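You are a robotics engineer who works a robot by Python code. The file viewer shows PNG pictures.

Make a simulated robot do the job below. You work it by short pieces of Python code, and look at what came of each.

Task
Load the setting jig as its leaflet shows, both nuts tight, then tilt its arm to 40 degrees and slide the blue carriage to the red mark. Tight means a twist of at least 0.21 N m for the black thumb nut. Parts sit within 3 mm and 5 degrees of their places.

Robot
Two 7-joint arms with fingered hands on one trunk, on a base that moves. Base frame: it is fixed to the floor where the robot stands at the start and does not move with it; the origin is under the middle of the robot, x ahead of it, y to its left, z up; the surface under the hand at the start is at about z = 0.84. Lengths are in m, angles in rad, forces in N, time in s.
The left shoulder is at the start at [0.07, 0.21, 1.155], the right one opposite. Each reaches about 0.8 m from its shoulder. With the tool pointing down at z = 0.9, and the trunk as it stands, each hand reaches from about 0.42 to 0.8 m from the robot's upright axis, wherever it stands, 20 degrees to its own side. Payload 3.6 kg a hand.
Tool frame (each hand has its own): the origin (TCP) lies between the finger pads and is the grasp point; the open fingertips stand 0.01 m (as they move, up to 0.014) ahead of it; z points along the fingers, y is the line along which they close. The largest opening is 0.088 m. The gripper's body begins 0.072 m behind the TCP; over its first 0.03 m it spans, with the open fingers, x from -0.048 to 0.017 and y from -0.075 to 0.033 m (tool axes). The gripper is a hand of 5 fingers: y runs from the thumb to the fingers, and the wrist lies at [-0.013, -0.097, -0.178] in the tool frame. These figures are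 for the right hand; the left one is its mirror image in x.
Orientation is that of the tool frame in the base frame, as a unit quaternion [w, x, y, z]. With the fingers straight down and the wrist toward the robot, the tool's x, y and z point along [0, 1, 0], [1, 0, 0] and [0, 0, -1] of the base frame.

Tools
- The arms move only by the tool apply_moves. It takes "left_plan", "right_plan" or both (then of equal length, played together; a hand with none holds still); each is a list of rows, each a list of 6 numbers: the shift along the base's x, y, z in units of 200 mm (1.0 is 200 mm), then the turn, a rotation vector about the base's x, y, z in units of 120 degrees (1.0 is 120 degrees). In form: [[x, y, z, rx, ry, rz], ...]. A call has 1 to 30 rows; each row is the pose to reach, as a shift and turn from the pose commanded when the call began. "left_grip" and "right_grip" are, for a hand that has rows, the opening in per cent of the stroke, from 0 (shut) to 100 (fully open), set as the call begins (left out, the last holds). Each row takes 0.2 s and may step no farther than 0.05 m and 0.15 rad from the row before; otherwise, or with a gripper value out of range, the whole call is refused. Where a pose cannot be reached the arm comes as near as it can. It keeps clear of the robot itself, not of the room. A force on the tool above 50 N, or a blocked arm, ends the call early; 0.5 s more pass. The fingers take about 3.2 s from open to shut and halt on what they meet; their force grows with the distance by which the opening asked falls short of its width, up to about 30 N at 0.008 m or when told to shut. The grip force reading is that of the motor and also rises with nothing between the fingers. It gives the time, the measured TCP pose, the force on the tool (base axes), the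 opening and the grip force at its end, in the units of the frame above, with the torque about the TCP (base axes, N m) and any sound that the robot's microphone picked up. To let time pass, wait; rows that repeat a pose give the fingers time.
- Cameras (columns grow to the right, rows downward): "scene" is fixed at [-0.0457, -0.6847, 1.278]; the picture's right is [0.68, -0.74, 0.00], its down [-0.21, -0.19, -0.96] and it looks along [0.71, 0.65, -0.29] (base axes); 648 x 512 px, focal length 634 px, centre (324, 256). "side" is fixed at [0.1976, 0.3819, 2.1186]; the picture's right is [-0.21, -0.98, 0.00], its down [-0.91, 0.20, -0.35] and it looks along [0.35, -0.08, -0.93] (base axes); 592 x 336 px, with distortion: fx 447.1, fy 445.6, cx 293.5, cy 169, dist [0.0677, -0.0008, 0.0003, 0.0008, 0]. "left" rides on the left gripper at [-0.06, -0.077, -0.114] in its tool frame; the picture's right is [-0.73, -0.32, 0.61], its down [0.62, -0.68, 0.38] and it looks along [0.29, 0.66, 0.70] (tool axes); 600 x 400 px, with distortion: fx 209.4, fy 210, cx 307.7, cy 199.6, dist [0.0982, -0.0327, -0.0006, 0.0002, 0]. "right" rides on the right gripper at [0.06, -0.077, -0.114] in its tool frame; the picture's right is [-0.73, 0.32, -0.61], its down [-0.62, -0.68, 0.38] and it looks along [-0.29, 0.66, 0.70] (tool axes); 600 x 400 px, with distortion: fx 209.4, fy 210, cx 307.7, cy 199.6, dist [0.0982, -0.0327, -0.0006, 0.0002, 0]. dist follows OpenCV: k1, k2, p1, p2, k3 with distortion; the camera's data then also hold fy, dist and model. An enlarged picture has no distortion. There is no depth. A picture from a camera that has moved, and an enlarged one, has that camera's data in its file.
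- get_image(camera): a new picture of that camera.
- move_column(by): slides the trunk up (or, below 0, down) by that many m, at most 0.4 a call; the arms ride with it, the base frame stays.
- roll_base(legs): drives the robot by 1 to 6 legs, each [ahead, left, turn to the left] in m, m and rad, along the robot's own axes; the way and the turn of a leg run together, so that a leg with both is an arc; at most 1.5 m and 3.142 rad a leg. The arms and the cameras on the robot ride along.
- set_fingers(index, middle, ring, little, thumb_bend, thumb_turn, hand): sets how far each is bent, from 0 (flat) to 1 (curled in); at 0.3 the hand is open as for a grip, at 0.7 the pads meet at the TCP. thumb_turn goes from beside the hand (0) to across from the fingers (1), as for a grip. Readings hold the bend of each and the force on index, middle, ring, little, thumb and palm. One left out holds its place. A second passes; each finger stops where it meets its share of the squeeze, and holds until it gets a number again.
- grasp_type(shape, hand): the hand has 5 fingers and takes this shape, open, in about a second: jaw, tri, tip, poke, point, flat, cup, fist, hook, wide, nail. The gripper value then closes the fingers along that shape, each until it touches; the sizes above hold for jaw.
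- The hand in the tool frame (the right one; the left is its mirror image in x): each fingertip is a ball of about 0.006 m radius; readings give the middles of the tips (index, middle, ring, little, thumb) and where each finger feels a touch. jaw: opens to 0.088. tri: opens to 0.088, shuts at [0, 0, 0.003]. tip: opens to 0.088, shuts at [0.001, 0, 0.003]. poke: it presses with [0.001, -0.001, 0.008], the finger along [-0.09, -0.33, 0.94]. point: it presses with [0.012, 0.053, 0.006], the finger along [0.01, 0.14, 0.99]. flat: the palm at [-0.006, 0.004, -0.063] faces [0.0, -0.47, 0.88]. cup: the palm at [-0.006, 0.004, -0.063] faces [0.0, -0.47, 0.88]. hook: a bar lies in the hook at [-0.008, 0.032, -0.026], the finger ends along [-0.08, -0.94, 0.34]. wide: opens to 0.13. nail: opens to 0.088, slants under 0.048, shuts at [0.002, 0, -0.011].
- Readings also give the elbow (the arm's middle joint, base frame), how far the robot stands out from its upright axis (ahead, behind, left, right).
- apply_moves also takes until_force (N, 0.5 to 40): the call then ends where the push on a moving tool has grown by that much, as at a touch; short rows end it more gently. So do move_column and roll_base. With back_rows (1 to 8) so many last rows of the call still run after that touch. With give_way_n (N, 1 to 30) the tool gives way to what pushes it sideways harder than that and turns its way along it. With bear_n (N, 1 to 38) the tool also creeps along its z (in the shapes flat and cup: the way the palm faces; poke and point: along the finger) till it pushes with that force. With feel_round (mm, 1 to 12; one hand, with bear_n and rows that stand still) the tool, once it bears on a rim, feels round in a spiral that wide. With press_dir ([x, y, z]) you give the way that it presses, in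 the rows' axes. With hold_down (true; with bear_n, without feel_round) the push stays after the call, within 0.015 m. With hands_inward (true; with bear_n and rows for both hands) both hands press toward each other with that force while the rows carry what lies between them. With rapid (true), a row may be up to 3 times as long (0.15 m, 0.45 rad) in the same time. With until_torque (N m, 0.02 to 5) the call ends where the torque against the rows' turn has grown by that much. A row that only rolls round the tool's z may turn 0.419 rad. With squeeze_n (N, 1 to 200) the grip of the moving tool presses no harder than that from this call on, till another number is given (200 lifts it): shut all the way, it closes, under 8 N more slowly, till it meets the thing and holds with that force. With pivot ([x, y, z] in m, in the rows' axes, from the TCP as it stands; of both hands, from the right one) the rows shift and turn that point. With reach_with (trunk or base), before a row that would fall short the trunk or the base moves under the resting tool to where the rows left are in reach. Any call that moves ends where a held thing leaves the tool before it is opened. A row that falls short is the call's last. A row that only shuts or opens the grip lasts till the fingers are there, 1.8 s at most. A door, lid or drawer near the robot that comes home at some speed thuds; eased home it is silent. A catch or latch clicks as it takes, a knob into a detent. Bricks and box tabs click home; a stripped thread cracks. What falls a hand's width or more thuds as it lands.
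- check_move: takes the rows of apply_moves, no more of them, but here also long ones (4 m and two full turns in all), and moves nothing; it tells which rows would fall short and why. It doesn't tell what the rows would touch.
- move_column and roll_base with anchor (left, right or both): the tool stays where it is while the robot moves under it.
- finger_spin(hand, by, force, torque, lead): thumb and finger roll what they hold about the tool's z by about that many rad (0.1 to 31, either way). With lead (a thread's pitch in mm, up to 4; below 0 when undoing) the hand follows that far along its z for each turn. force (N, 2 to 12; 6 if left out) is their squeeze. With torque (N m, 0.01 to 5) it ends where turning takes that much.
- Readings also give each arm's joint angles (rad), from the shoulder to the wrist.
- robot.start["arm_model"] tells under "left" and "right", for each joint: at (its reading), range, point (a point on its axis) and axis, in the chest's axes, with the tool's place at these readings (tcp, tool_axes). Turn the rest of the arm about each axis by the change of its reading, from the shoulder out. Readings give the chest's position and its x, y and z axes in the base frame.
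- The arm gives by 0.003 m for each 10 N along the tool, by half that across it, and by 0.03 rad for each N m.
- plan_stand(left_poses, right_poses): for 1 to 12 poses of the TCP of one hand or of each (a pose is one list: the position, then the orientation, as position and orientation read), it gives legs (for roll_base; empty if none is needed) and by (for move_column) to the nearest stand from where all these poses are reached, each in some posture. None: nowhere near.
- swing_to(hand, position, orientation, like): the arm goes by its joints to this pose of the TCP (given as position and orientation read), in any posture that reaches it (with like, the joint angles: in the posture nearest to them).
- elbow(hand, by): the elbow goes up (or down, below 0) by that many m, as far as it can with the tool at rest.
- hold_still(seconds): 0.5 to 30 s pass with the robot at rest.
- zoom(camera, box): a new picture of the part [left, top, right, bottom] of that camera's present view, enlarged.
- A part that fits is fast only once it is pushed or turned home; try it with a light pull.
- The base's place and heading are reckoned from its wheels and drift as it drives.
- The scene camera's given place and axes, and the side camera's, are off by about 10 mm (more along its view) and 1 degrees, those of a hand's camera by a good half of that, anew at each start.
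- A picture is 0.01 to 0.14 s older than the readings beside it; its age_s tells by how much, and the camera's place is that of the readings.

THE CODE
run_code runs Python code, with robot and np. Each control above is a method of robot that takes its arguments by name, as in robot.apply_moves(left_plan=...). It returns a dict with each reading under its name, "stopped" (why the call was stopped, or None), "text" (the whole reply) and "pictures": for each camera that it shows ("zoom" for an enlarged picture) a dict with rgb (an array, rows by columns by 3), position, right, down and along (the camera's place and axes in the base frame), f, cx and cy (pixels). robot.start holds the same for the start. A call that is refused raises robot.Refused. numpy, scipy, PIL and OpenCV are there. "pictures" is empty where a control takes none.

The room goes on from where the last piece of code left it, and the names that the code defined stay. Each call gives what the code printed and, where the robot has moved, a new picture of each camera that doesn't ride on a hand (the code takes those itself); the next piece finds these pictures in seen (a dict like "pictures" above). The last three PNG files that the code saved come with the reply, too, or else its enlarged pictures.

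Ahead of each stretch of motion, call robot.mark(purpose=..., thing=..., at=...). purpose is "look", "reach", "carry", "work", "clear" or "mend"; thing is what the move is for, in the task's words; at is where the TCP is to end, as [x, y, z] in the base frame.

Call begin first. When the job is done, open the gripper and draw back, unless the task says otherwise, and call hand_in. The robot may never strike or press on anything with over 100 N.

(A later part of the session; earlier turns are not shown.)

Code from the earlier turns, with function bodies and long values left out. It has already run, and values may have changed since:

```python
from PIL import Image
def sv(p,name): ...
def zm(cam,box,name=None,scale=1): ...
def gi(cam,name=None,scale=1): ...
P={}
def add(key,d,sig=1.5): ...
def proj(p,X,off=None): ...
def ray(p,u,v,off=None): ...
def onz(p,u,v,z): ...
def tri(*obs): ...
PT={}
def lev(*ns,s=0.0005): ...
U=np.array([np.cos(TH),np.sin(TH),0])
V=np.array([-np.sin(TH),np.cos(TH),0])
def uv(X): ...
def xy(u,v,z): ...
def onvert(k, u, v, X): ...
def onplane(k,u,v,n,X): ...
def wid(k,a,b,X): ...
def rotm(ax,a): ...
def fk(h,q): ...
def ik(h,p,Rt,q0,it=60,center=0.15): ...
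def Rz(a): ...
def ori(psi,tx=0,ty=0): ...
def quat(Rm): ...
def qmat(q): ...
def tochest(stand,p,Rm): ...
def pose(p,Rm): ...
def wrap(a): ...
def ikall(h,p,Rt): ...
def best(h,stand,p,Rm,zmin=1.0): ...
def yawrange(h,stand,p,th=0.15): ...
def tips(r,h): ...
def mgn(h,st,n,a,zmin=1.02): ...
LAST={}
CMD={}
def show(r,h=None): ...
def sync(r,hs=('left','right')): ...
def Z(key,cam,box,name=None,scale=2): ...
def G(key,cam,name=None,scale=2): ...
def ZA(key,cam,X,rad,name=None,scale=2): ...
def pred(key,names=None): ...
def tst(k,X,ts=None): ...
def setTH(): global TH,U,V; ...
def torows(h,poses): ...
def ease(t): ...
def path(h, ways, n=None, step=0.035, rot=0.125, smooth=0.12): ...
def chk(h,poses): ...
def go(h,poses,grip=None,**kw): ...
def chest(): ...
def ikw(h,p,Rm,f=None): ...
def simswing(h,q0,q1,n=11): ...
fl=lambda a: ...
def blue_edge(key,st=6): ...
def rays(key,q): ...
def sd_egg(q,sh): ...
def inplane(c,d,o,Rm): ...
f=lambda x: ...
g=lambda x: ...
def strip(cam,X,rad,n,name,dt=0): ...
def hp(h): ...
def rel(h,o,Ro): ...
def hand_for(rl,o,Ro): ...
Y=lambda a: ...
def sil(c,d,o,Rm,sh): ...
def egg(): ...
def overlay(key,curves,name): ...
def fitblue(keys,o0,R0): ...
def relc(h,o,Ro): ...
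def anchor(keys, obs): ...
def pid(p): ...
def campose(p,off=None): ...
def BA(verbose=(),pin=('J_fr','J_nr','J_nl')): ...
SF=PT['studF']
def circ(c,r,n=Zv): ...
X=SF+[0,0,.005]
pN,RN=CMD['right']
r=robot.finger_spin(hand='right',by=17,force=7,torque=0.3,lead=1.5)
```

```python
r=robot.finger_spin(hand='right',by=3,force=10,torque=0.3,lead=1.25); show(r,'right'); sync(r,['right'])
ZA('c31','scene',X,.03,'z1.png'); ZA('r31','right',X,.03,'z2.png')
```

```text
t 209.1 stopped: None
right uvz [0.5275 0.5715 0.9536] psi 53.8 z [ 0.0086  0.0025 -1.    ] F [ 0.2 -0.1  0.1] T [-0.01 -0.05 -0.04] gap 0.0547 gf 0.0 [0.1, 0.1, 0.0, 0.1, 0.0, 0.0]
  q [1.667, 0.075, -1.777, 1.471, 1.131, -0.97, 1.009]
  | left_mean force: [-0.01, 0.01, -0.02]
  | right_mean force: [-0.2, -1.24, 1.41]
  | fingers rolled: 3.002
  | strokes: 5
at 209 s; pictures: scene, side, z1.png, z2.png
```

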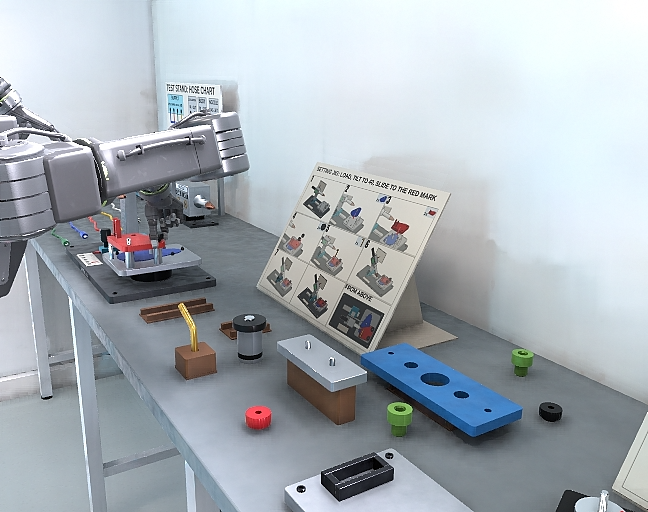

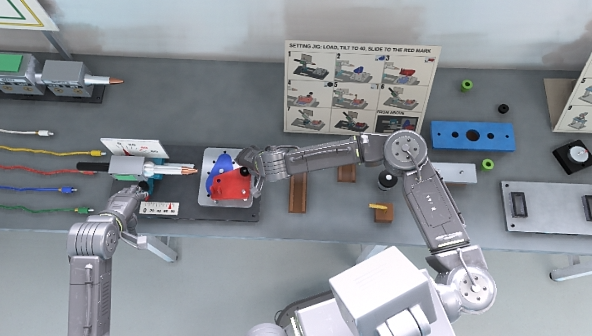

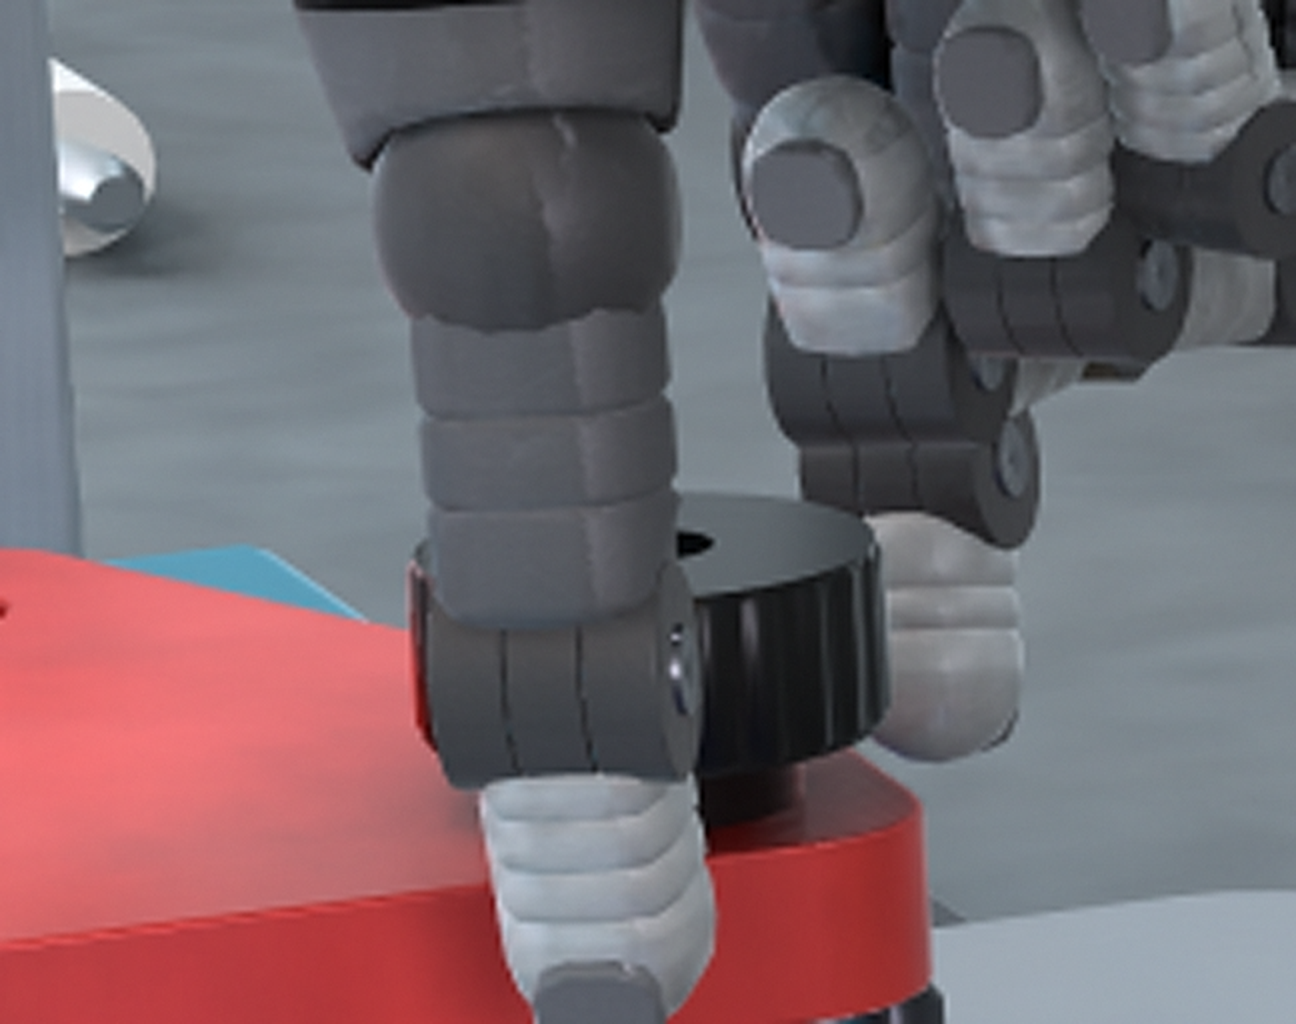

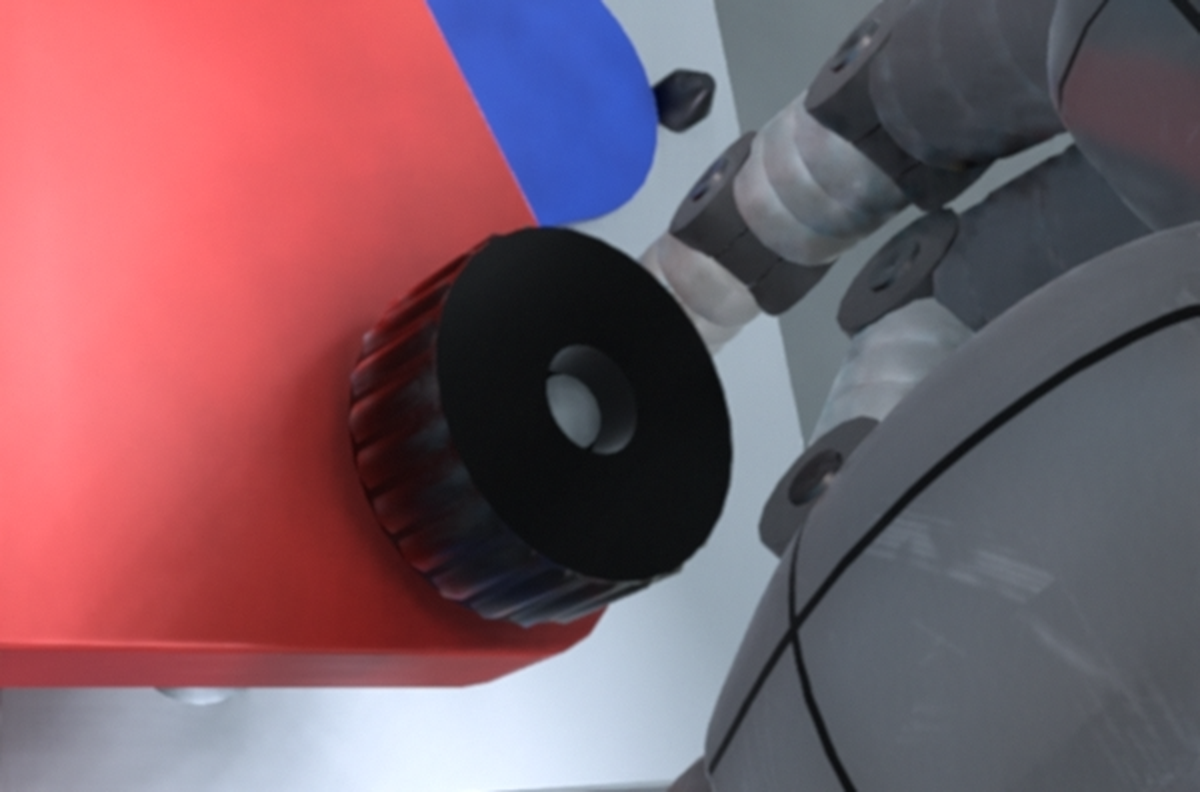

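```python
zt=onvert('c30',645,545,SF)[2]; print('nut top',zt)
print('seen by hand, psi54',uv(onz('r31',591,399,zt)-SF),' psi115',uv(onz('r30',603,419,zt)-SF))
p0,R0=CMD['right']; RT=ori(100); pT=np.r_[SF[:2],zt-0.0042]+U*0.0015+V*0.0005
robot.mark(purpose='mend',thing='black thumb nut',at=fl(pT))
r=go('right',path('right',[(p0+[0,0,.022],R0),(pT+[0,0,.022],RT)],step=0.01))
r=robot.grasp_type(shape='tri',hand='right'); show(r,'right')
robot.mark(purpose='reach',thing='black thumb nut',at=fl(pT))
r=go('right',[(pT+[0,0,d],RT) for d in(.021,.018,.015,.011,.008,.005,.002,0,0)],grip=42); print(r['right_fingertips'])
ZA('c32','scene',X,.03,'z1.png'); ZA('r32','right',X,.03,'z2.png'); ZA('s32','side',X,.035,'z3.png'); print(proj('r32',tips(LAST,'right')))
```

```text
nut top 0.9654788168443413
seen by hand, psi54 [0.0011 0.0006 0.0028]  psi115 [0.0017 0.0007 0.0028]
t 211.9 stopped: None
right uvz [0.5243 0.5831 0.9818] psi 100.1 z [-0.002  -0.0004 -1.    ] F [-0.2  0.8 -0.7] T [ 0.    0.02 -0.01] gap 0.0541 gf 0.1 [0.1, 0.0, 0.1, 0.0, 0.0, 0.1]
  q [1.555, 0.061, -1.531, 1.175, 1.742, -0.981, -0.339]
  | right joints allow a turn about the tool's z of: [1.92, -0.524]
  err mm [ 0.3 -0.1 -1.5]
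t 212.8 stopped: None
right uvz [0.5243 0.5832 0.9818] psi 100.1 z [-0.0039 -0.0009 -1.    ] F [-0.2 -0.3 -0.2] T [0.03 0.01 0.01] gap 0.0809 gf 0.0 [0.0, 0.0, 0.0, 0.1, 0.0, 0.1]
  q [1.553, 0.059, -1.531, 1.173, 1.742, -0.983, -0.339]
t 214.9 stopped: None
right uvz [0.5228 0.5825 0.9601] psi 100.1 z [-0.0039 -0.0009 -1.    ] F [-0.3 -0.9 -0.7] T [ 0.02 -0.04  0.02] gap 0.0369 gf 0.1 [0.1, 0.1, 0.0, 0.0, 0.1, 0.0]
  q [1.515, 0.058, -1.543, 1.169, 1.716, -0.955, -0.346]
  | right joints allow a turn about the tool's z of: [1.92, -0.524]
  err mm [-1.2 -0.7 -1.2]
[[0.0064, 0.0255, 0.0034], [-0.007, 0.0238, 0.0023], [-0.021, -0.0061, -0.0459], [-0.0304, -0.0075, -0.0522], [0.0005, -0.0244, 0.0019]]
[[ 567.9961  170.0624]
 [ 678.2326  273.0557]
 [1170.3605  510.234 ]
 [1343.1662  590.3184]
 [ 402.1739  702.7599]]
at 215 s; pictures: scene, side, z1.png, z2.png, z3.png
```

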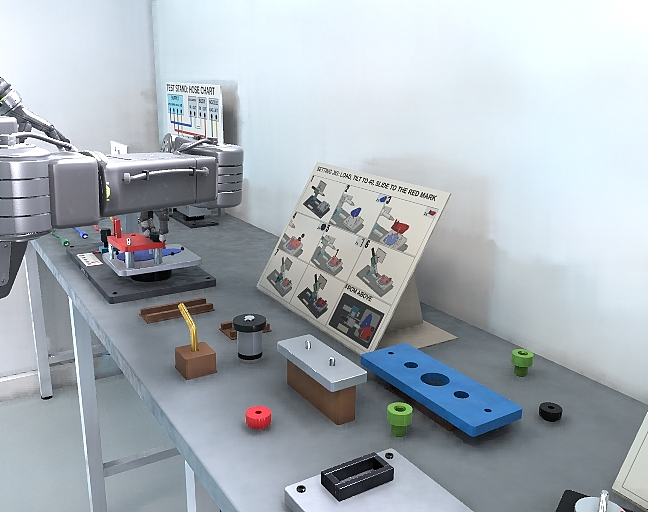

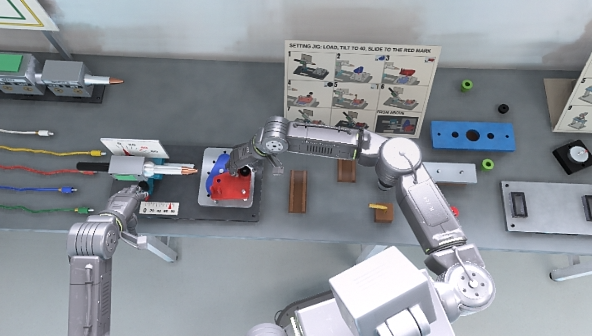

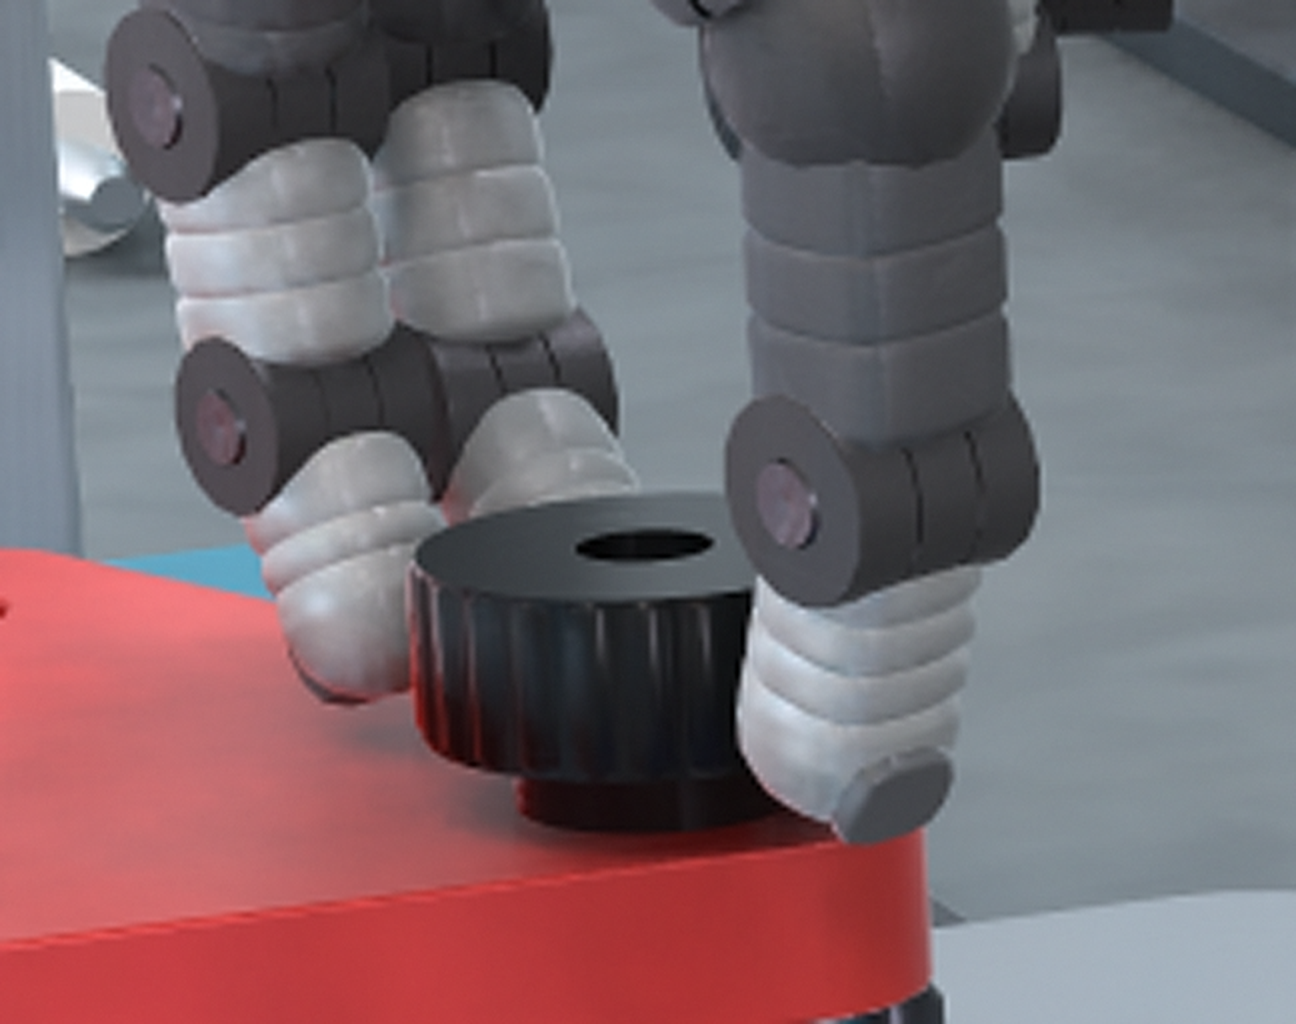

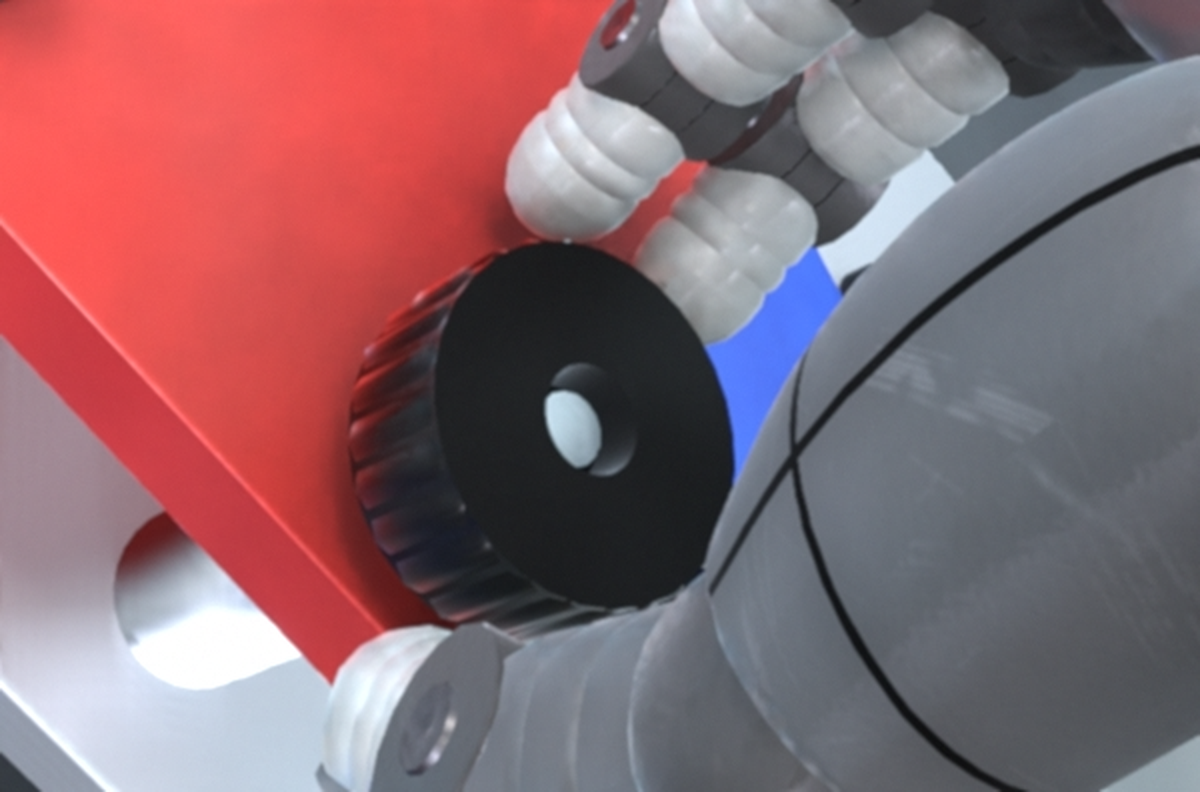

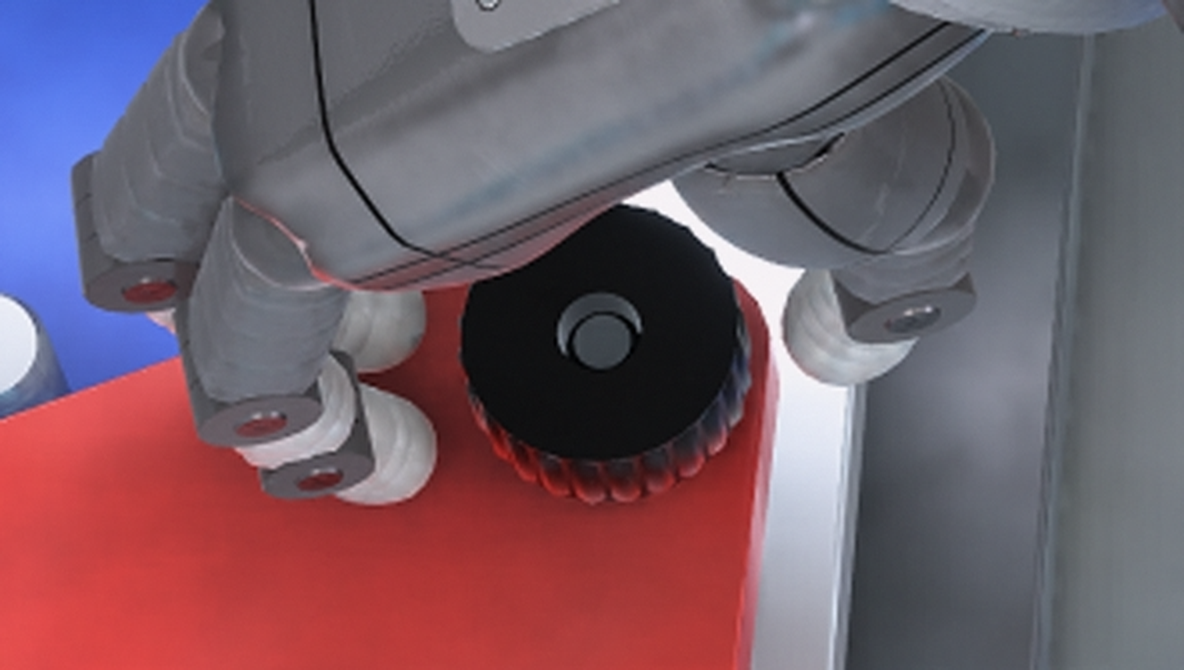

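```python
robot.mark(purpose='work',thing='black thumb nut',at=fl(pT))
pT=pT+[0,0,.001]
r=go('right',[(pT,RT)]*9,grip=0,squeeze_n=30); print(r['right_fingertips'])
ZA('s33a','side',X,.025,'z1.png')
r=go('right',[(pT,ori(100-a)) for a in np.arange(1.5,16.6,1.5)],until_torque=0.28); print(r['right_fingertips'])
ZA('s33','side',X,.025,'z2.png'); ZA('r33','right',X,.03,'z3.png')
```

```text
t 217.3 stopped: None
right uvz [0.5241 0.5832 0.9627] psi 100.2 z [-0.0024  0.0015 -1.    ] F [ 3.8  3.5 -0.3] T [ 0.11  0.1  -0.1 ] gap 0.016 gf 30.0 [21.0, 24.4, 0.0, 0.1, 30.9, 0.1]
  q [1.515, 0.058, -1.539, 1.166, 1.717, -0.956, -0.353]
  | left_mean force: [0.14, 0.04, 0.03]
  | right_mean force: [-1.58, -1.08, 0.01]
  | right_touch: [[0.0047, 0.0131, 0.0034], [-0.0055, 0.013, 0.0027], -, -, [0.0027, -0.0126, 0.0025]]
  | right joints allow a turn about the tool's z of: [1.92, -0.524]
  err mm [0.1 0.  0.4]
[[0.0058, 0.0168, 0.0034], [-0.0084, 0.0158, 0.003], [-0.0213, -0.005, -0.055], [-0.0309, -0.0041, -0.0588], [0.0027, -0.017, 0.0024]]
t 220.8 stopped: None
right uvz [0.5238 0.5835 0.9606] psi 83.7 z [-0.0041  0.0017 -1.    ] F [-0.5  2.8 -0.5] T [ 0.01  0.04 -0.04] gap 0.0167 gf 30.6 [20.1, 16.3, 0.0, 0.0, 28.4, 0.1]
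  q [1.574, 0.087, -1.646, 1.306, 1.508, -0.855, 0.145]
  | right_touch: [[0.0035, 0.0131, 0.0041], [-0.003, 0.0131, 0.0032], -, -, [-0.0029, -0.0132, 0.0016]]
  | right joints allow a turn about the tool's z of: [1.571, -0.873]
  err mm [-0.2  0.4 -1.7]
[[0.005, 0.0158, 0.0039], [-0.0043, 0.016, 0.0037], [-0.0213, -0.0035, -0.0549], [-0.0309, -0.0041, -0.0588], [-0.0034, -0.018, 0.0026]]
at 221 s; pictures: scene, side, z1.png, z2.png, z3.png
```

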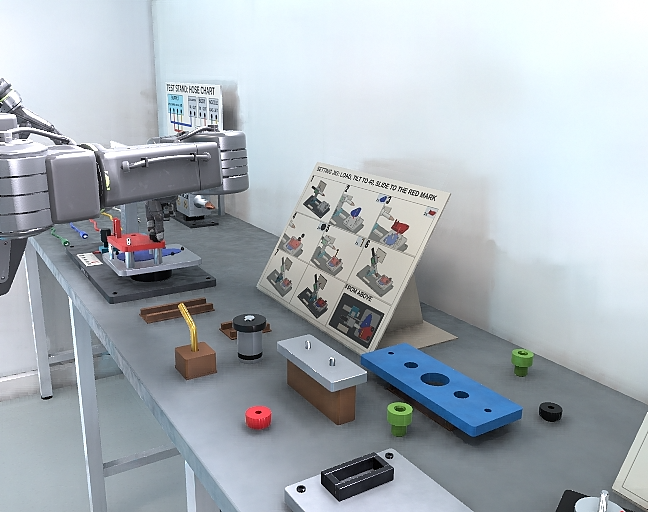

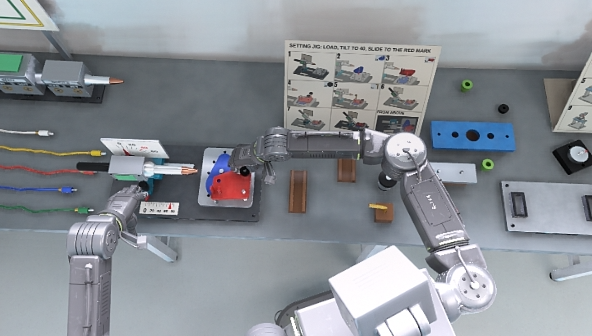

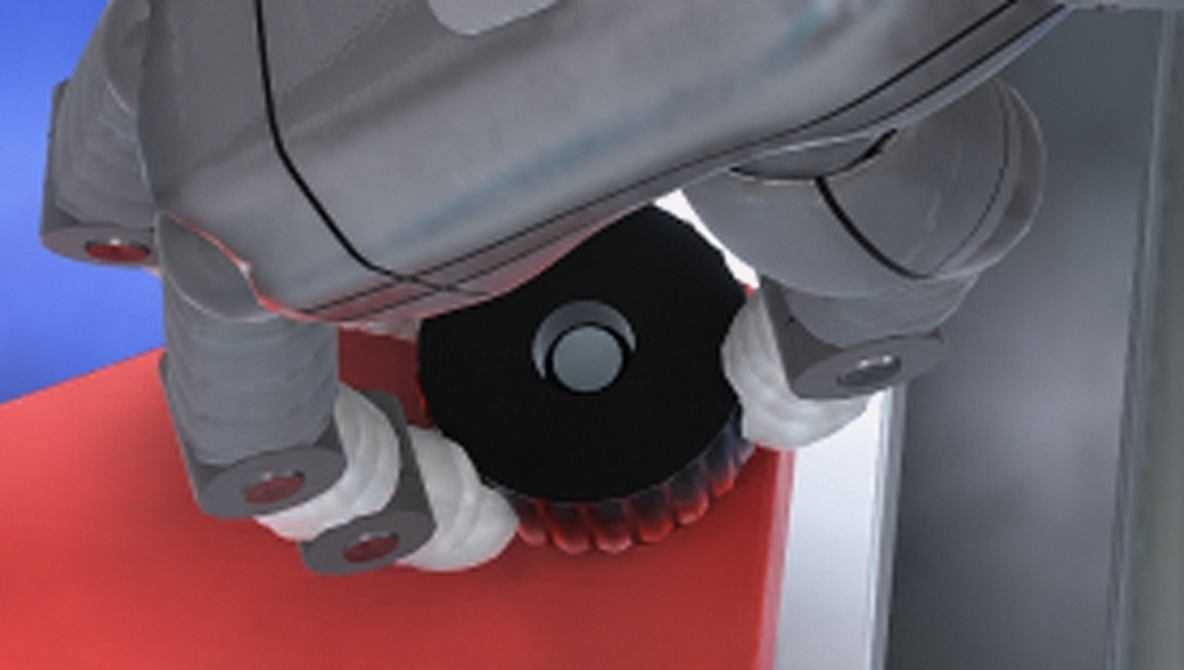

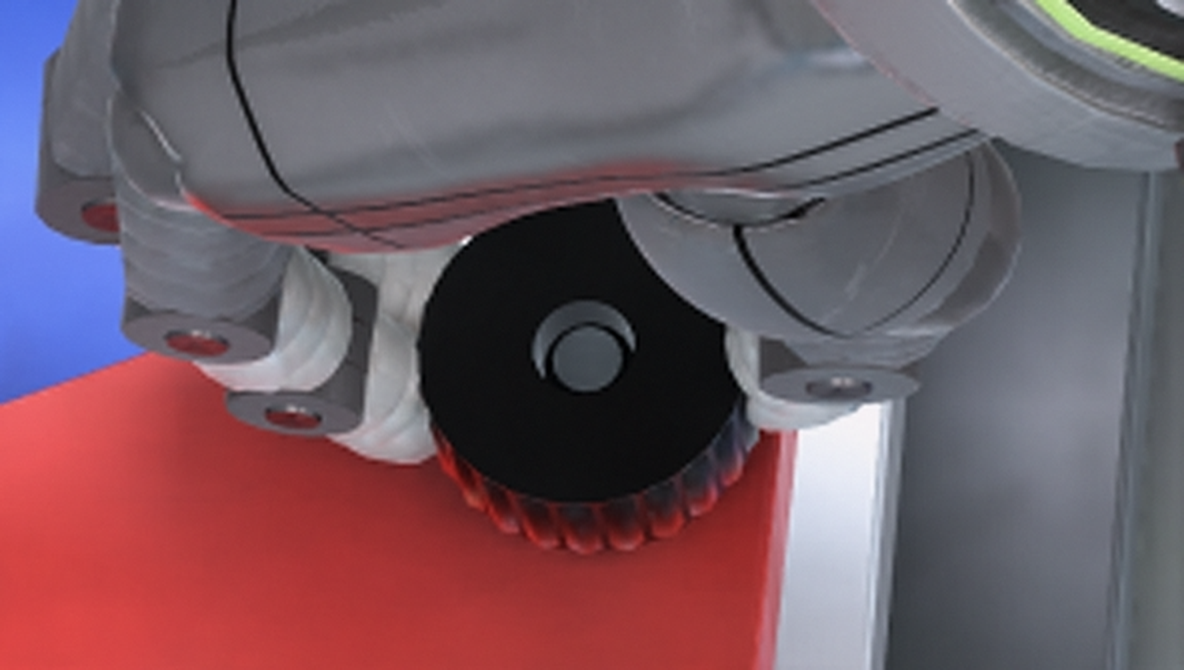

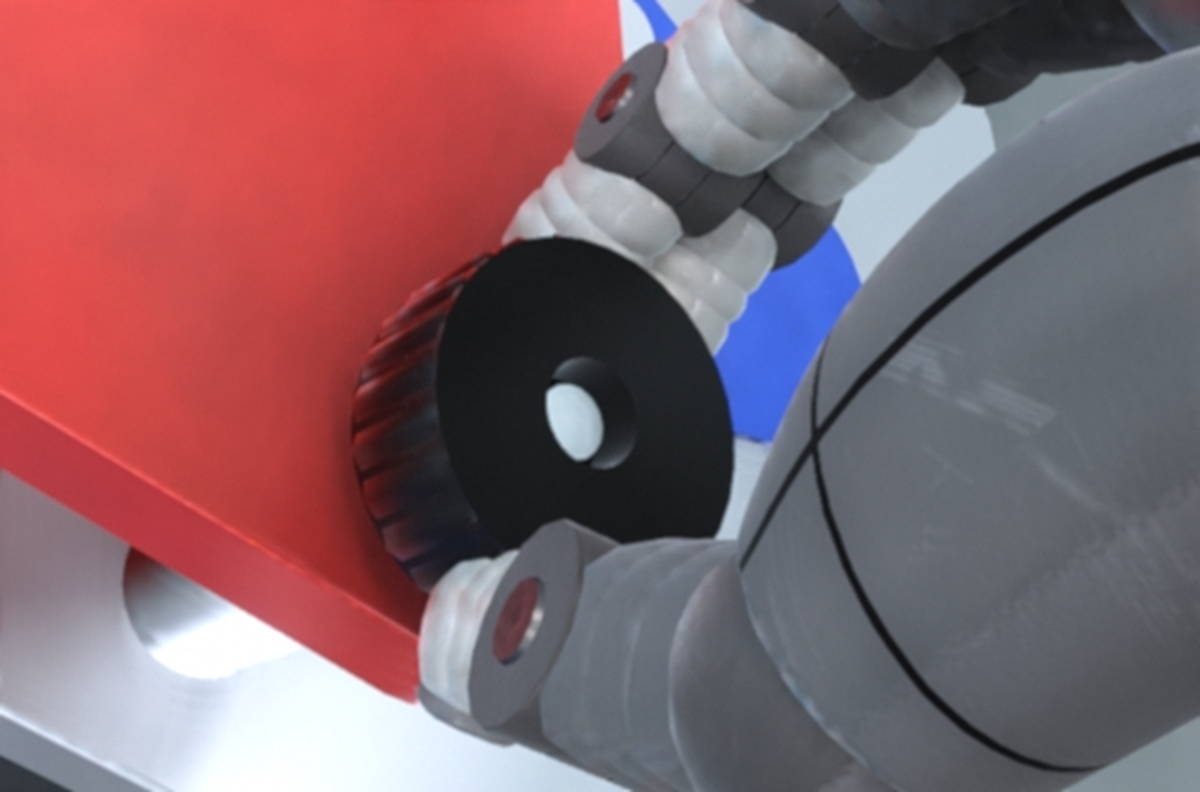

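```python
def brief(r,h='right'):
    LAST.update(r); Rm=qmat(r[h+'_orientation'])
    print('t',r['time'],'psi %.1f'%np.degrees(np.arctan2(Rm[:,1]@V,Rm[:,1]@U)),'F',uv(np.array(r[h+'_contact_force'])).round(1),'T',r[h+'_wrist_torque'],r[h+'_finger forces'],[None if t is None else [round(1000*a,1) for a in t] for t in r.get(h+'_touch',[])],r['stopped'] or '',[l for l in r['text'].split('\n') if 'sound' in l or 'heard' in l])
def goq(h,poses,grip=None,**kw):
    a={h+'_plan':torows(h,poses)}
    if grip is not None: a[h+'_grip']=float(grip)
    r=robot.apply_moves(**a,**kw); brief(r,h)
    if r['stopped']: sync(r,[h])
    else: CMD[h]=poses[-1]
    return r
ims=[]; a0=83.5
for i in range(4):
    r=goq('right',[(pT,ori(a0-a)) for a in(1.3,2.7,4)]); a0-=4
    ims.append(ZA('_s','side',X,.025)['rgb'].astype(np.uint8))
    if r['right_wrist_torque'][2]>0.25 or r['stopped']: break
Image.fromarray(np.vstack(ims)).save('z1.png')
```

```text
t 221.9 psi 79.6 F [2.6 0.6 0.1] T [-0.01, -0.02, 0.01] [13.5, 13.9, 0.0, 0.2, 27.9, 0.0] [[10.5, 11.0, 3.6], [-5.0, 12.7, 2.4], None, None, [-1.8, -13.0, 2.4]]  []
t 223.2 psi 75.9 F [ 0.6 -1.3  0.9] T [-0.02, 0.05, 0.28] [23.0, 17.0, 0.0, 0.0, 30.6, 0.0] [[6.6, 12.9, 3.4], [-4.3, 13.2, 3.6], None, None, [0.9, -13.9, 2.2]]  []
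at 223 s; pictures: scene, side, z1.png
```

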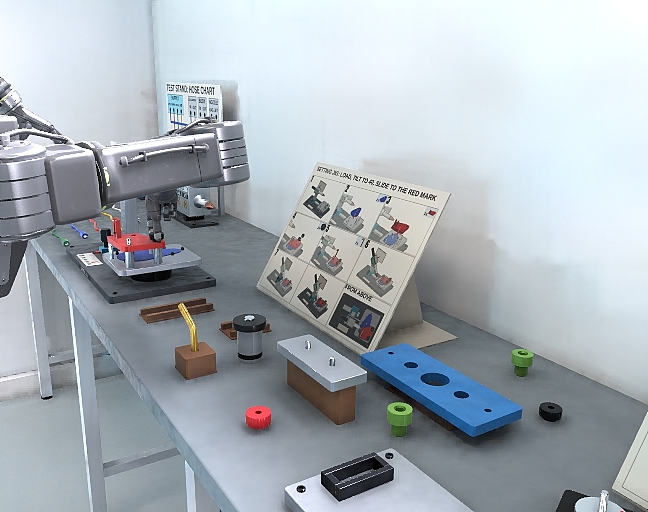

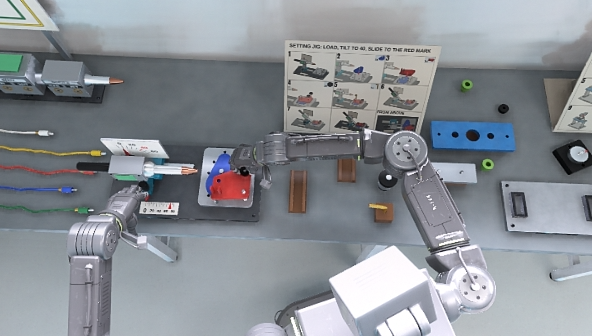

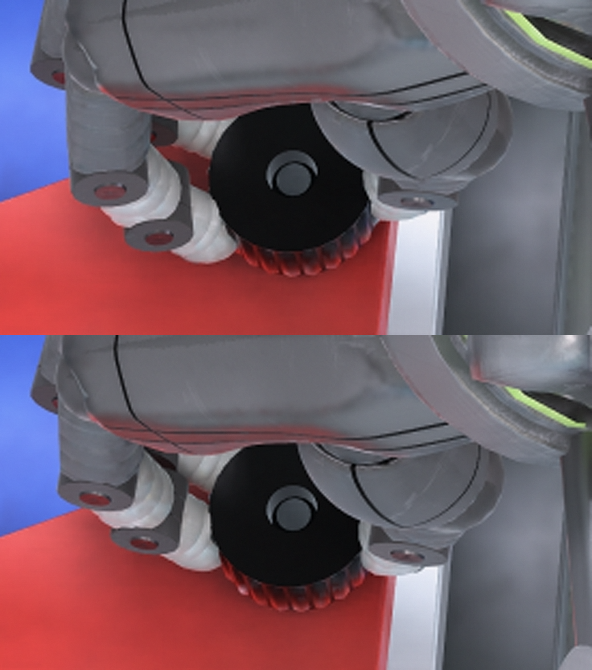

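```python
from scipy.ndimage import map_coordinates
def knurl(p,S,N=None,span=40):
    if isinstance(p,str): p=P[p]
    c=campose(p)[0]; a0=np.arctan2(c[1]-S[1],c[0]-S[0]); a=a0+np.radians(np.linspace(-span,span,240)); I=0
    im=p['rgb'].astype(float).sum(2)
    for dz in(.005,.007,.009,.0105):
        q=proj(p,np.c_[S[0]+.0142*np.cos(a),S[1]+.0142*np.sin(a),np.full(len(a),zt-dz)])/p['scale']-0.5
        I=I+map_coordinates(im,[q[:,1],q[:,0]],order=1)
    I=np.log(I+20); I=(I-np.polyval(np.polyfit(a,I,3),a))*np.hanning(len(a))
    if N is None: return {n:round(abs((I*np.exp(-1j*n*a)).sum()),1) for n in range(22,38,2)}
    z=(I*np.exp(-1j*N*(a-a0))).sum(); return round(float(np.degrees(-np.angle(z)/N)),1)
print(knurl('s33',SF),knurl('c32',SF),knurl('r32',SF))
print([knurl(kk,SF,28) for kk in('s32','s33a','s33')],[knurl(kk,SF,28) for kk in('c30','c32')],[knurl(dict(P['_s'],rgb=i_),SF,28) for i_ in ims])
for i in range(4):
    r=robot.hold_still(seconds=0.5); brief(r); print('   knurl',knurl(ZA('_s','side',X,.025,'z1.png'),SF,28))
```

```text
{22: np.float64(2.9), 24: np.float64(2.4), 26: np.float64(1.8), 28: np.float64(1.5), 30: np.float64(1.6), 32: np.float64(1.7), 34: np.float64(1.4), 36: np.float64(0.8)} {22: np.float64(10.6), 24: np.float64(11.3), 26: np.float64(9.1), 28: np.float64(7.0), 30: np.float64(7.2), 32: np.float64(7.6), 34: np.float64(6.5), 36: np.float64(4.7)} {22: np.float64(5.0), 24: np.float64(4.3), 26: np.float64(3.9), 28: np.float64(3.3), 30: np.float64(2.2), 32: np.float64(1.3), 34: np.float64(0.7), 36: np.float64(0.3)}
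[4.7, -6.3, -3.3] [-0.6, -1.6] [6.2, 1.6]
t 223.7 psi 75.7 F [ 0.5 -2.3  0.1] T [-0.04, 0.01, 0.23] [22.6, 17.4, 0.1, 0.0, 30.6, 0.1] [[6.9, 12.6, 3.0], [-4.4, 13.4, 4.0], None, None, [1.6, -14.0, 1.3]]  []
   knurl -3.5
t 224.2 psi 75.7 F [ 0.4 -1.4 -0.2] T [-0.01, 0.0, 0.27] [22.6, 17.5, 0.0, 0.2, 30.5, 0.0] [[6.4, 13.1, 3.5], [-4.3, 13.6, 4.2], None, None, [2.3, -14.0, 1.8]]  []
   knurl -3.0
t 224.7 psi 75.7 F [ 0.9 -1.2  1. ] T [0.03, -0.01, 0.27] [22.6, 17.5, 0.0, 0.0, 30.7, 0.0] [[6.7, 12.9, 3.1], [-4.1, 13.2, 4.3], None, None, [1.7, -13.6, 1.5]]  []
   knurl -2.8
t 225.2 psi 75.7 F [ 1.5 -2.5  0.3] T [0.01, -0.04, 0.25] [22.6, 17.5, 0.0, 0.0, 30.7, 0.1] [[6.0, 12.7, 4.4], [-4.1, 13.4, 4.4], None, None, [2.0, -14.6, 1.6]]  []
   knurl -2.9
at 225 s; pictures: scene, side, z1.png
```

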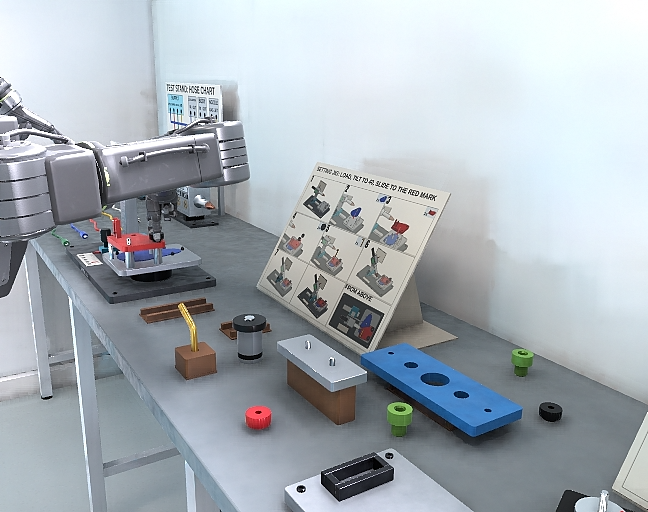

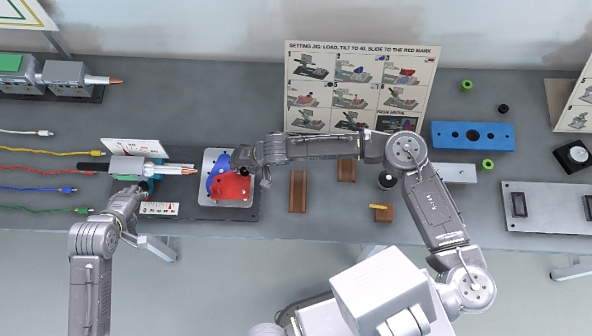

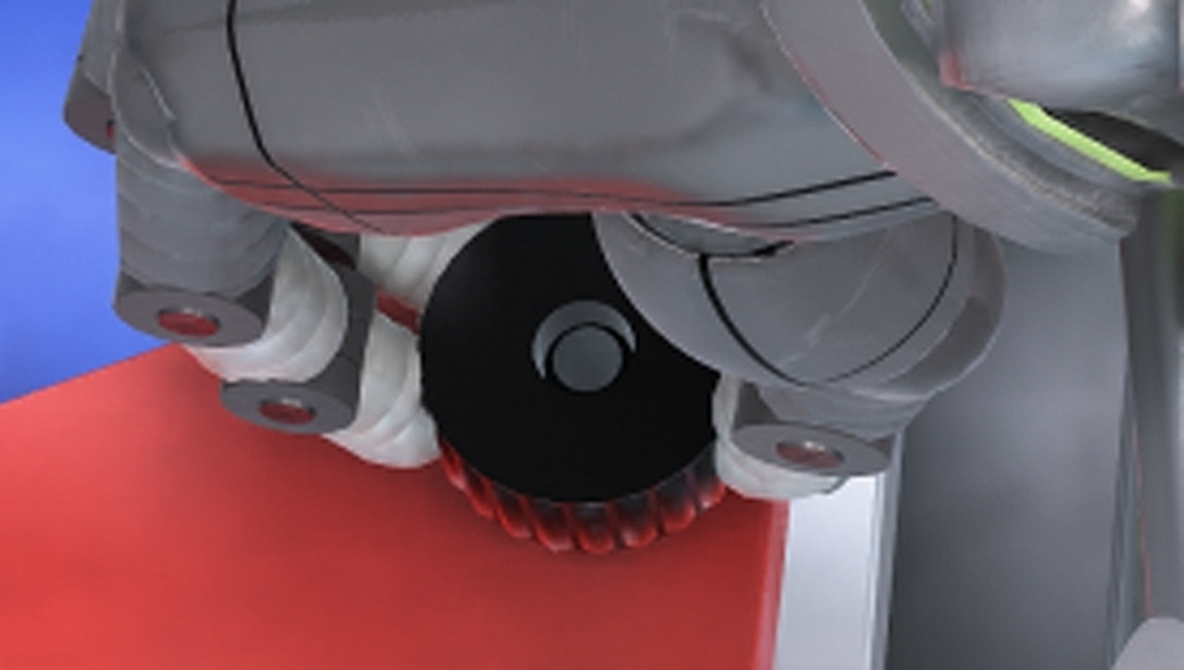

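```python
P['s34']=P['_s']; ZA('r34','right',X,.03); ZA('l34','left',X,.025)
robot.mark(purpose='clear',thing='black thumb nut',at=fl(pT+[0,0,.04]))
r=goq('right',[CMD['right']],grip=46)
ZA('s35','side',X,.025,'z1.png'); ZA('r35','right',X,.03); ZA('l35','left',X,.025); ZA('c35','scene',X,.03)
print([knurl(kk,SF,24) for kk in('s34','s35','r34','r35','l34','l35','c35')])
Image.fromarray(np.vstack([np.hstack([P[a]['rgb'] for a in b]) for b in(('r34','r35'),('l34','l35'))]).astype(np.uint8)).save('z2.png')
```

```text
t 227.1 psi 75.4 F [-0.4 -1.1 -0.5] T [-0.02, 0.03, 0.0] [0.1, 0.0, 0.0, 0.0, 0.0, 0.0] []  []
[-2.1, -1.5, -7.5, -7.1, -5.2, -6.7, 2.3]
at 227 s; pictures: scene, side, z1.png, z2.png
```

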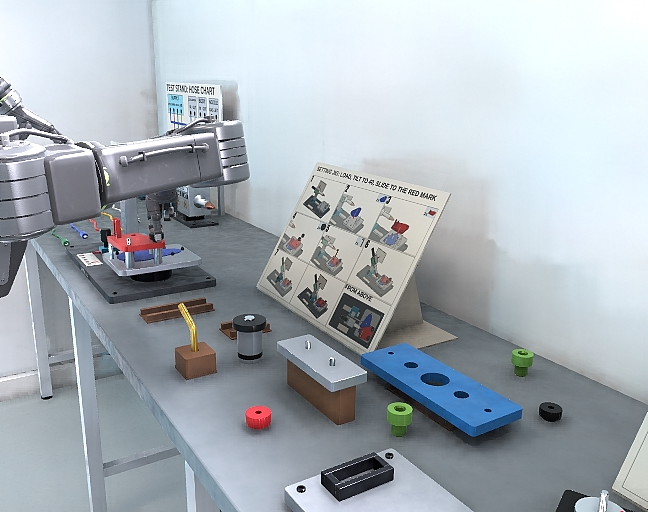

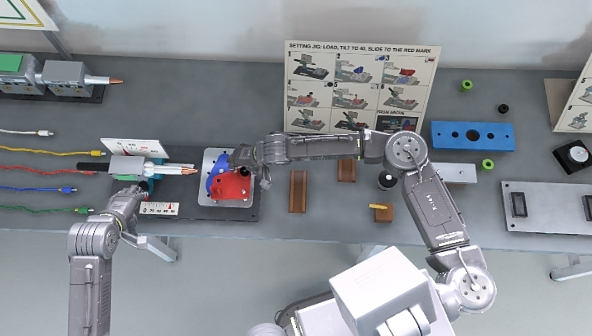

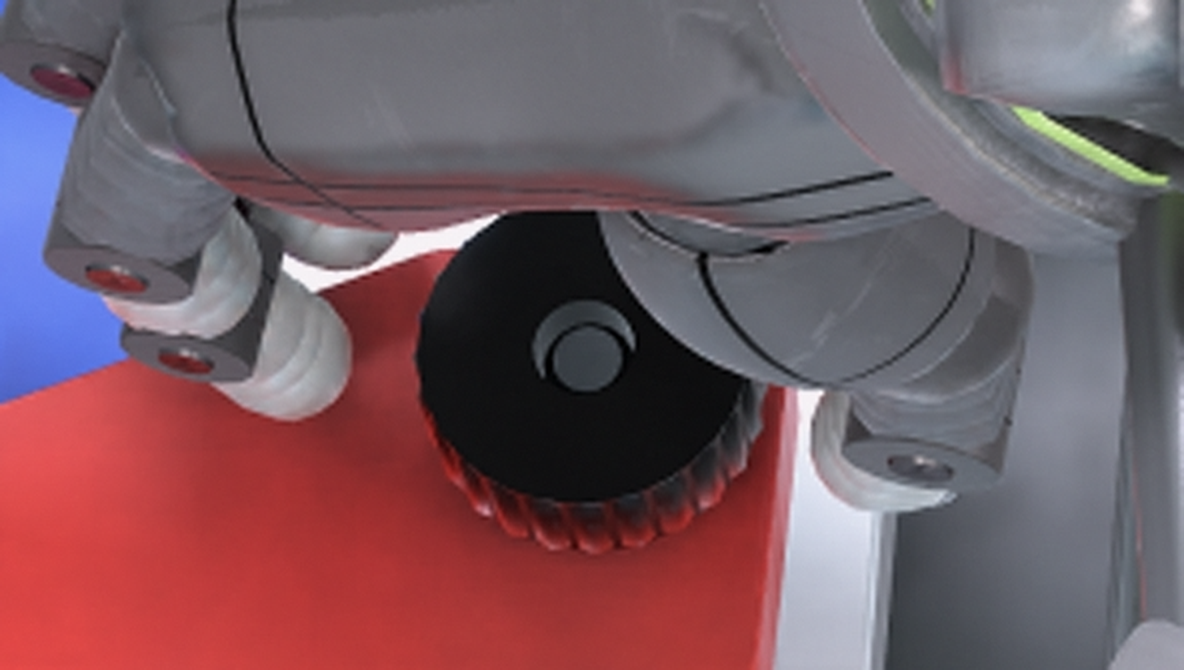

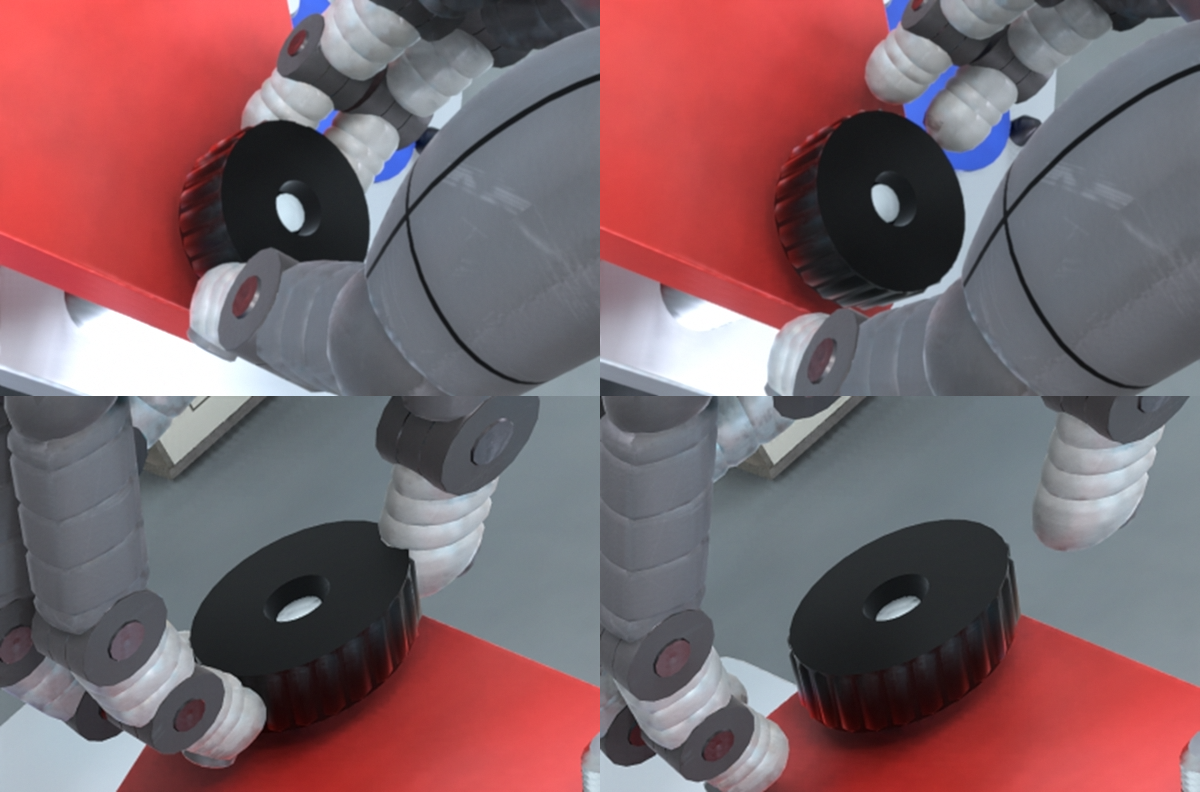

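```python
N2=PT['nut2']; Rg=ori(-25); pg=N2-[0,0,0.004]; p0,R0=CMD['right']
pl=path('right',[(p0+[0,0,.035],R0),(xy(.55,.45,1.01),ori(65)),(xy(.70,0.0,.98),ori(10)),(pg+[0,0,.065]-U*0.005,Rg),(pg+[0,0,.035],Rg)],n=25,step=0.04)+[(pg+[0,0,d],Rg) for d in(0.022,0.011,0.004,0)]
print(max(np.linalg.norm(b[0]-a[0]) for a,b in zip(pl,pl[1:])))
t=robot.check_move(right_plan=torows('right',pl))['text']; print(len(pl),t)
if 'every row' in t:
    robot.mark(purpose='reach',thing='second black thumb nut',at=fl(pg))
    r=go('right',pl,grip=48)
    ZA('r36','right',N2,.035,'z1.png'); pred('r36',['nut2']); print(proj('r36',tips(LAST,'right'))); ZA('c36','scene',N2+[0,0,.01],.035,'z2.png'); print(proj('c36',tips(LAST,'right')))
```

```text
0.03897416168087085
29 every row is in reach
right fingertips at the last pose, as now bent (base frame): [[0.751, -0.415, 0.849], [0.742, -0.426, 0.85], [0.708, -0.416, 0.899], [0.702, -0.424, 0.908], [0.706, -0.386, 0.85]]
t 234.2 stopped: None
right uvz [ 0.8064 -0.1979  0.853 ] psi -24.8 z [-0.0028  0.0002 -1.    ] F [ 0.3  0.2 -0.5] T [ 0.03 -0.    0.01] gap 0.0419 gf 0.0 [0.0, 0.0, 0.0, 0.0, 0.0, 0.0]
  q [1.4, 1.141, -1.871, 0.738, 1.524, -0.628, 0.56]
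  | right joints allow a turn about the tool's z of: [0.698, -0.175]
  err mm [-0.8  0.2 -0.9]
r36 {'nut2': (600, 397)}
[[ 588.9145  175.5706]
 [ 685.7286  263.1452]
 [1099.1536  478.5071]
 [1260.1831  531.5086]
 [ 419.9139  691.9538]]
[[ 927.8105  685.0466]
 [1006.3647  769.6657]
 [ 743.4621  260.9678]
 [ 830.2132  241.0526]
 [ 233.7391  762.7257]]
at 234 s; pictures: scene, side, z1.png, z2.png
```

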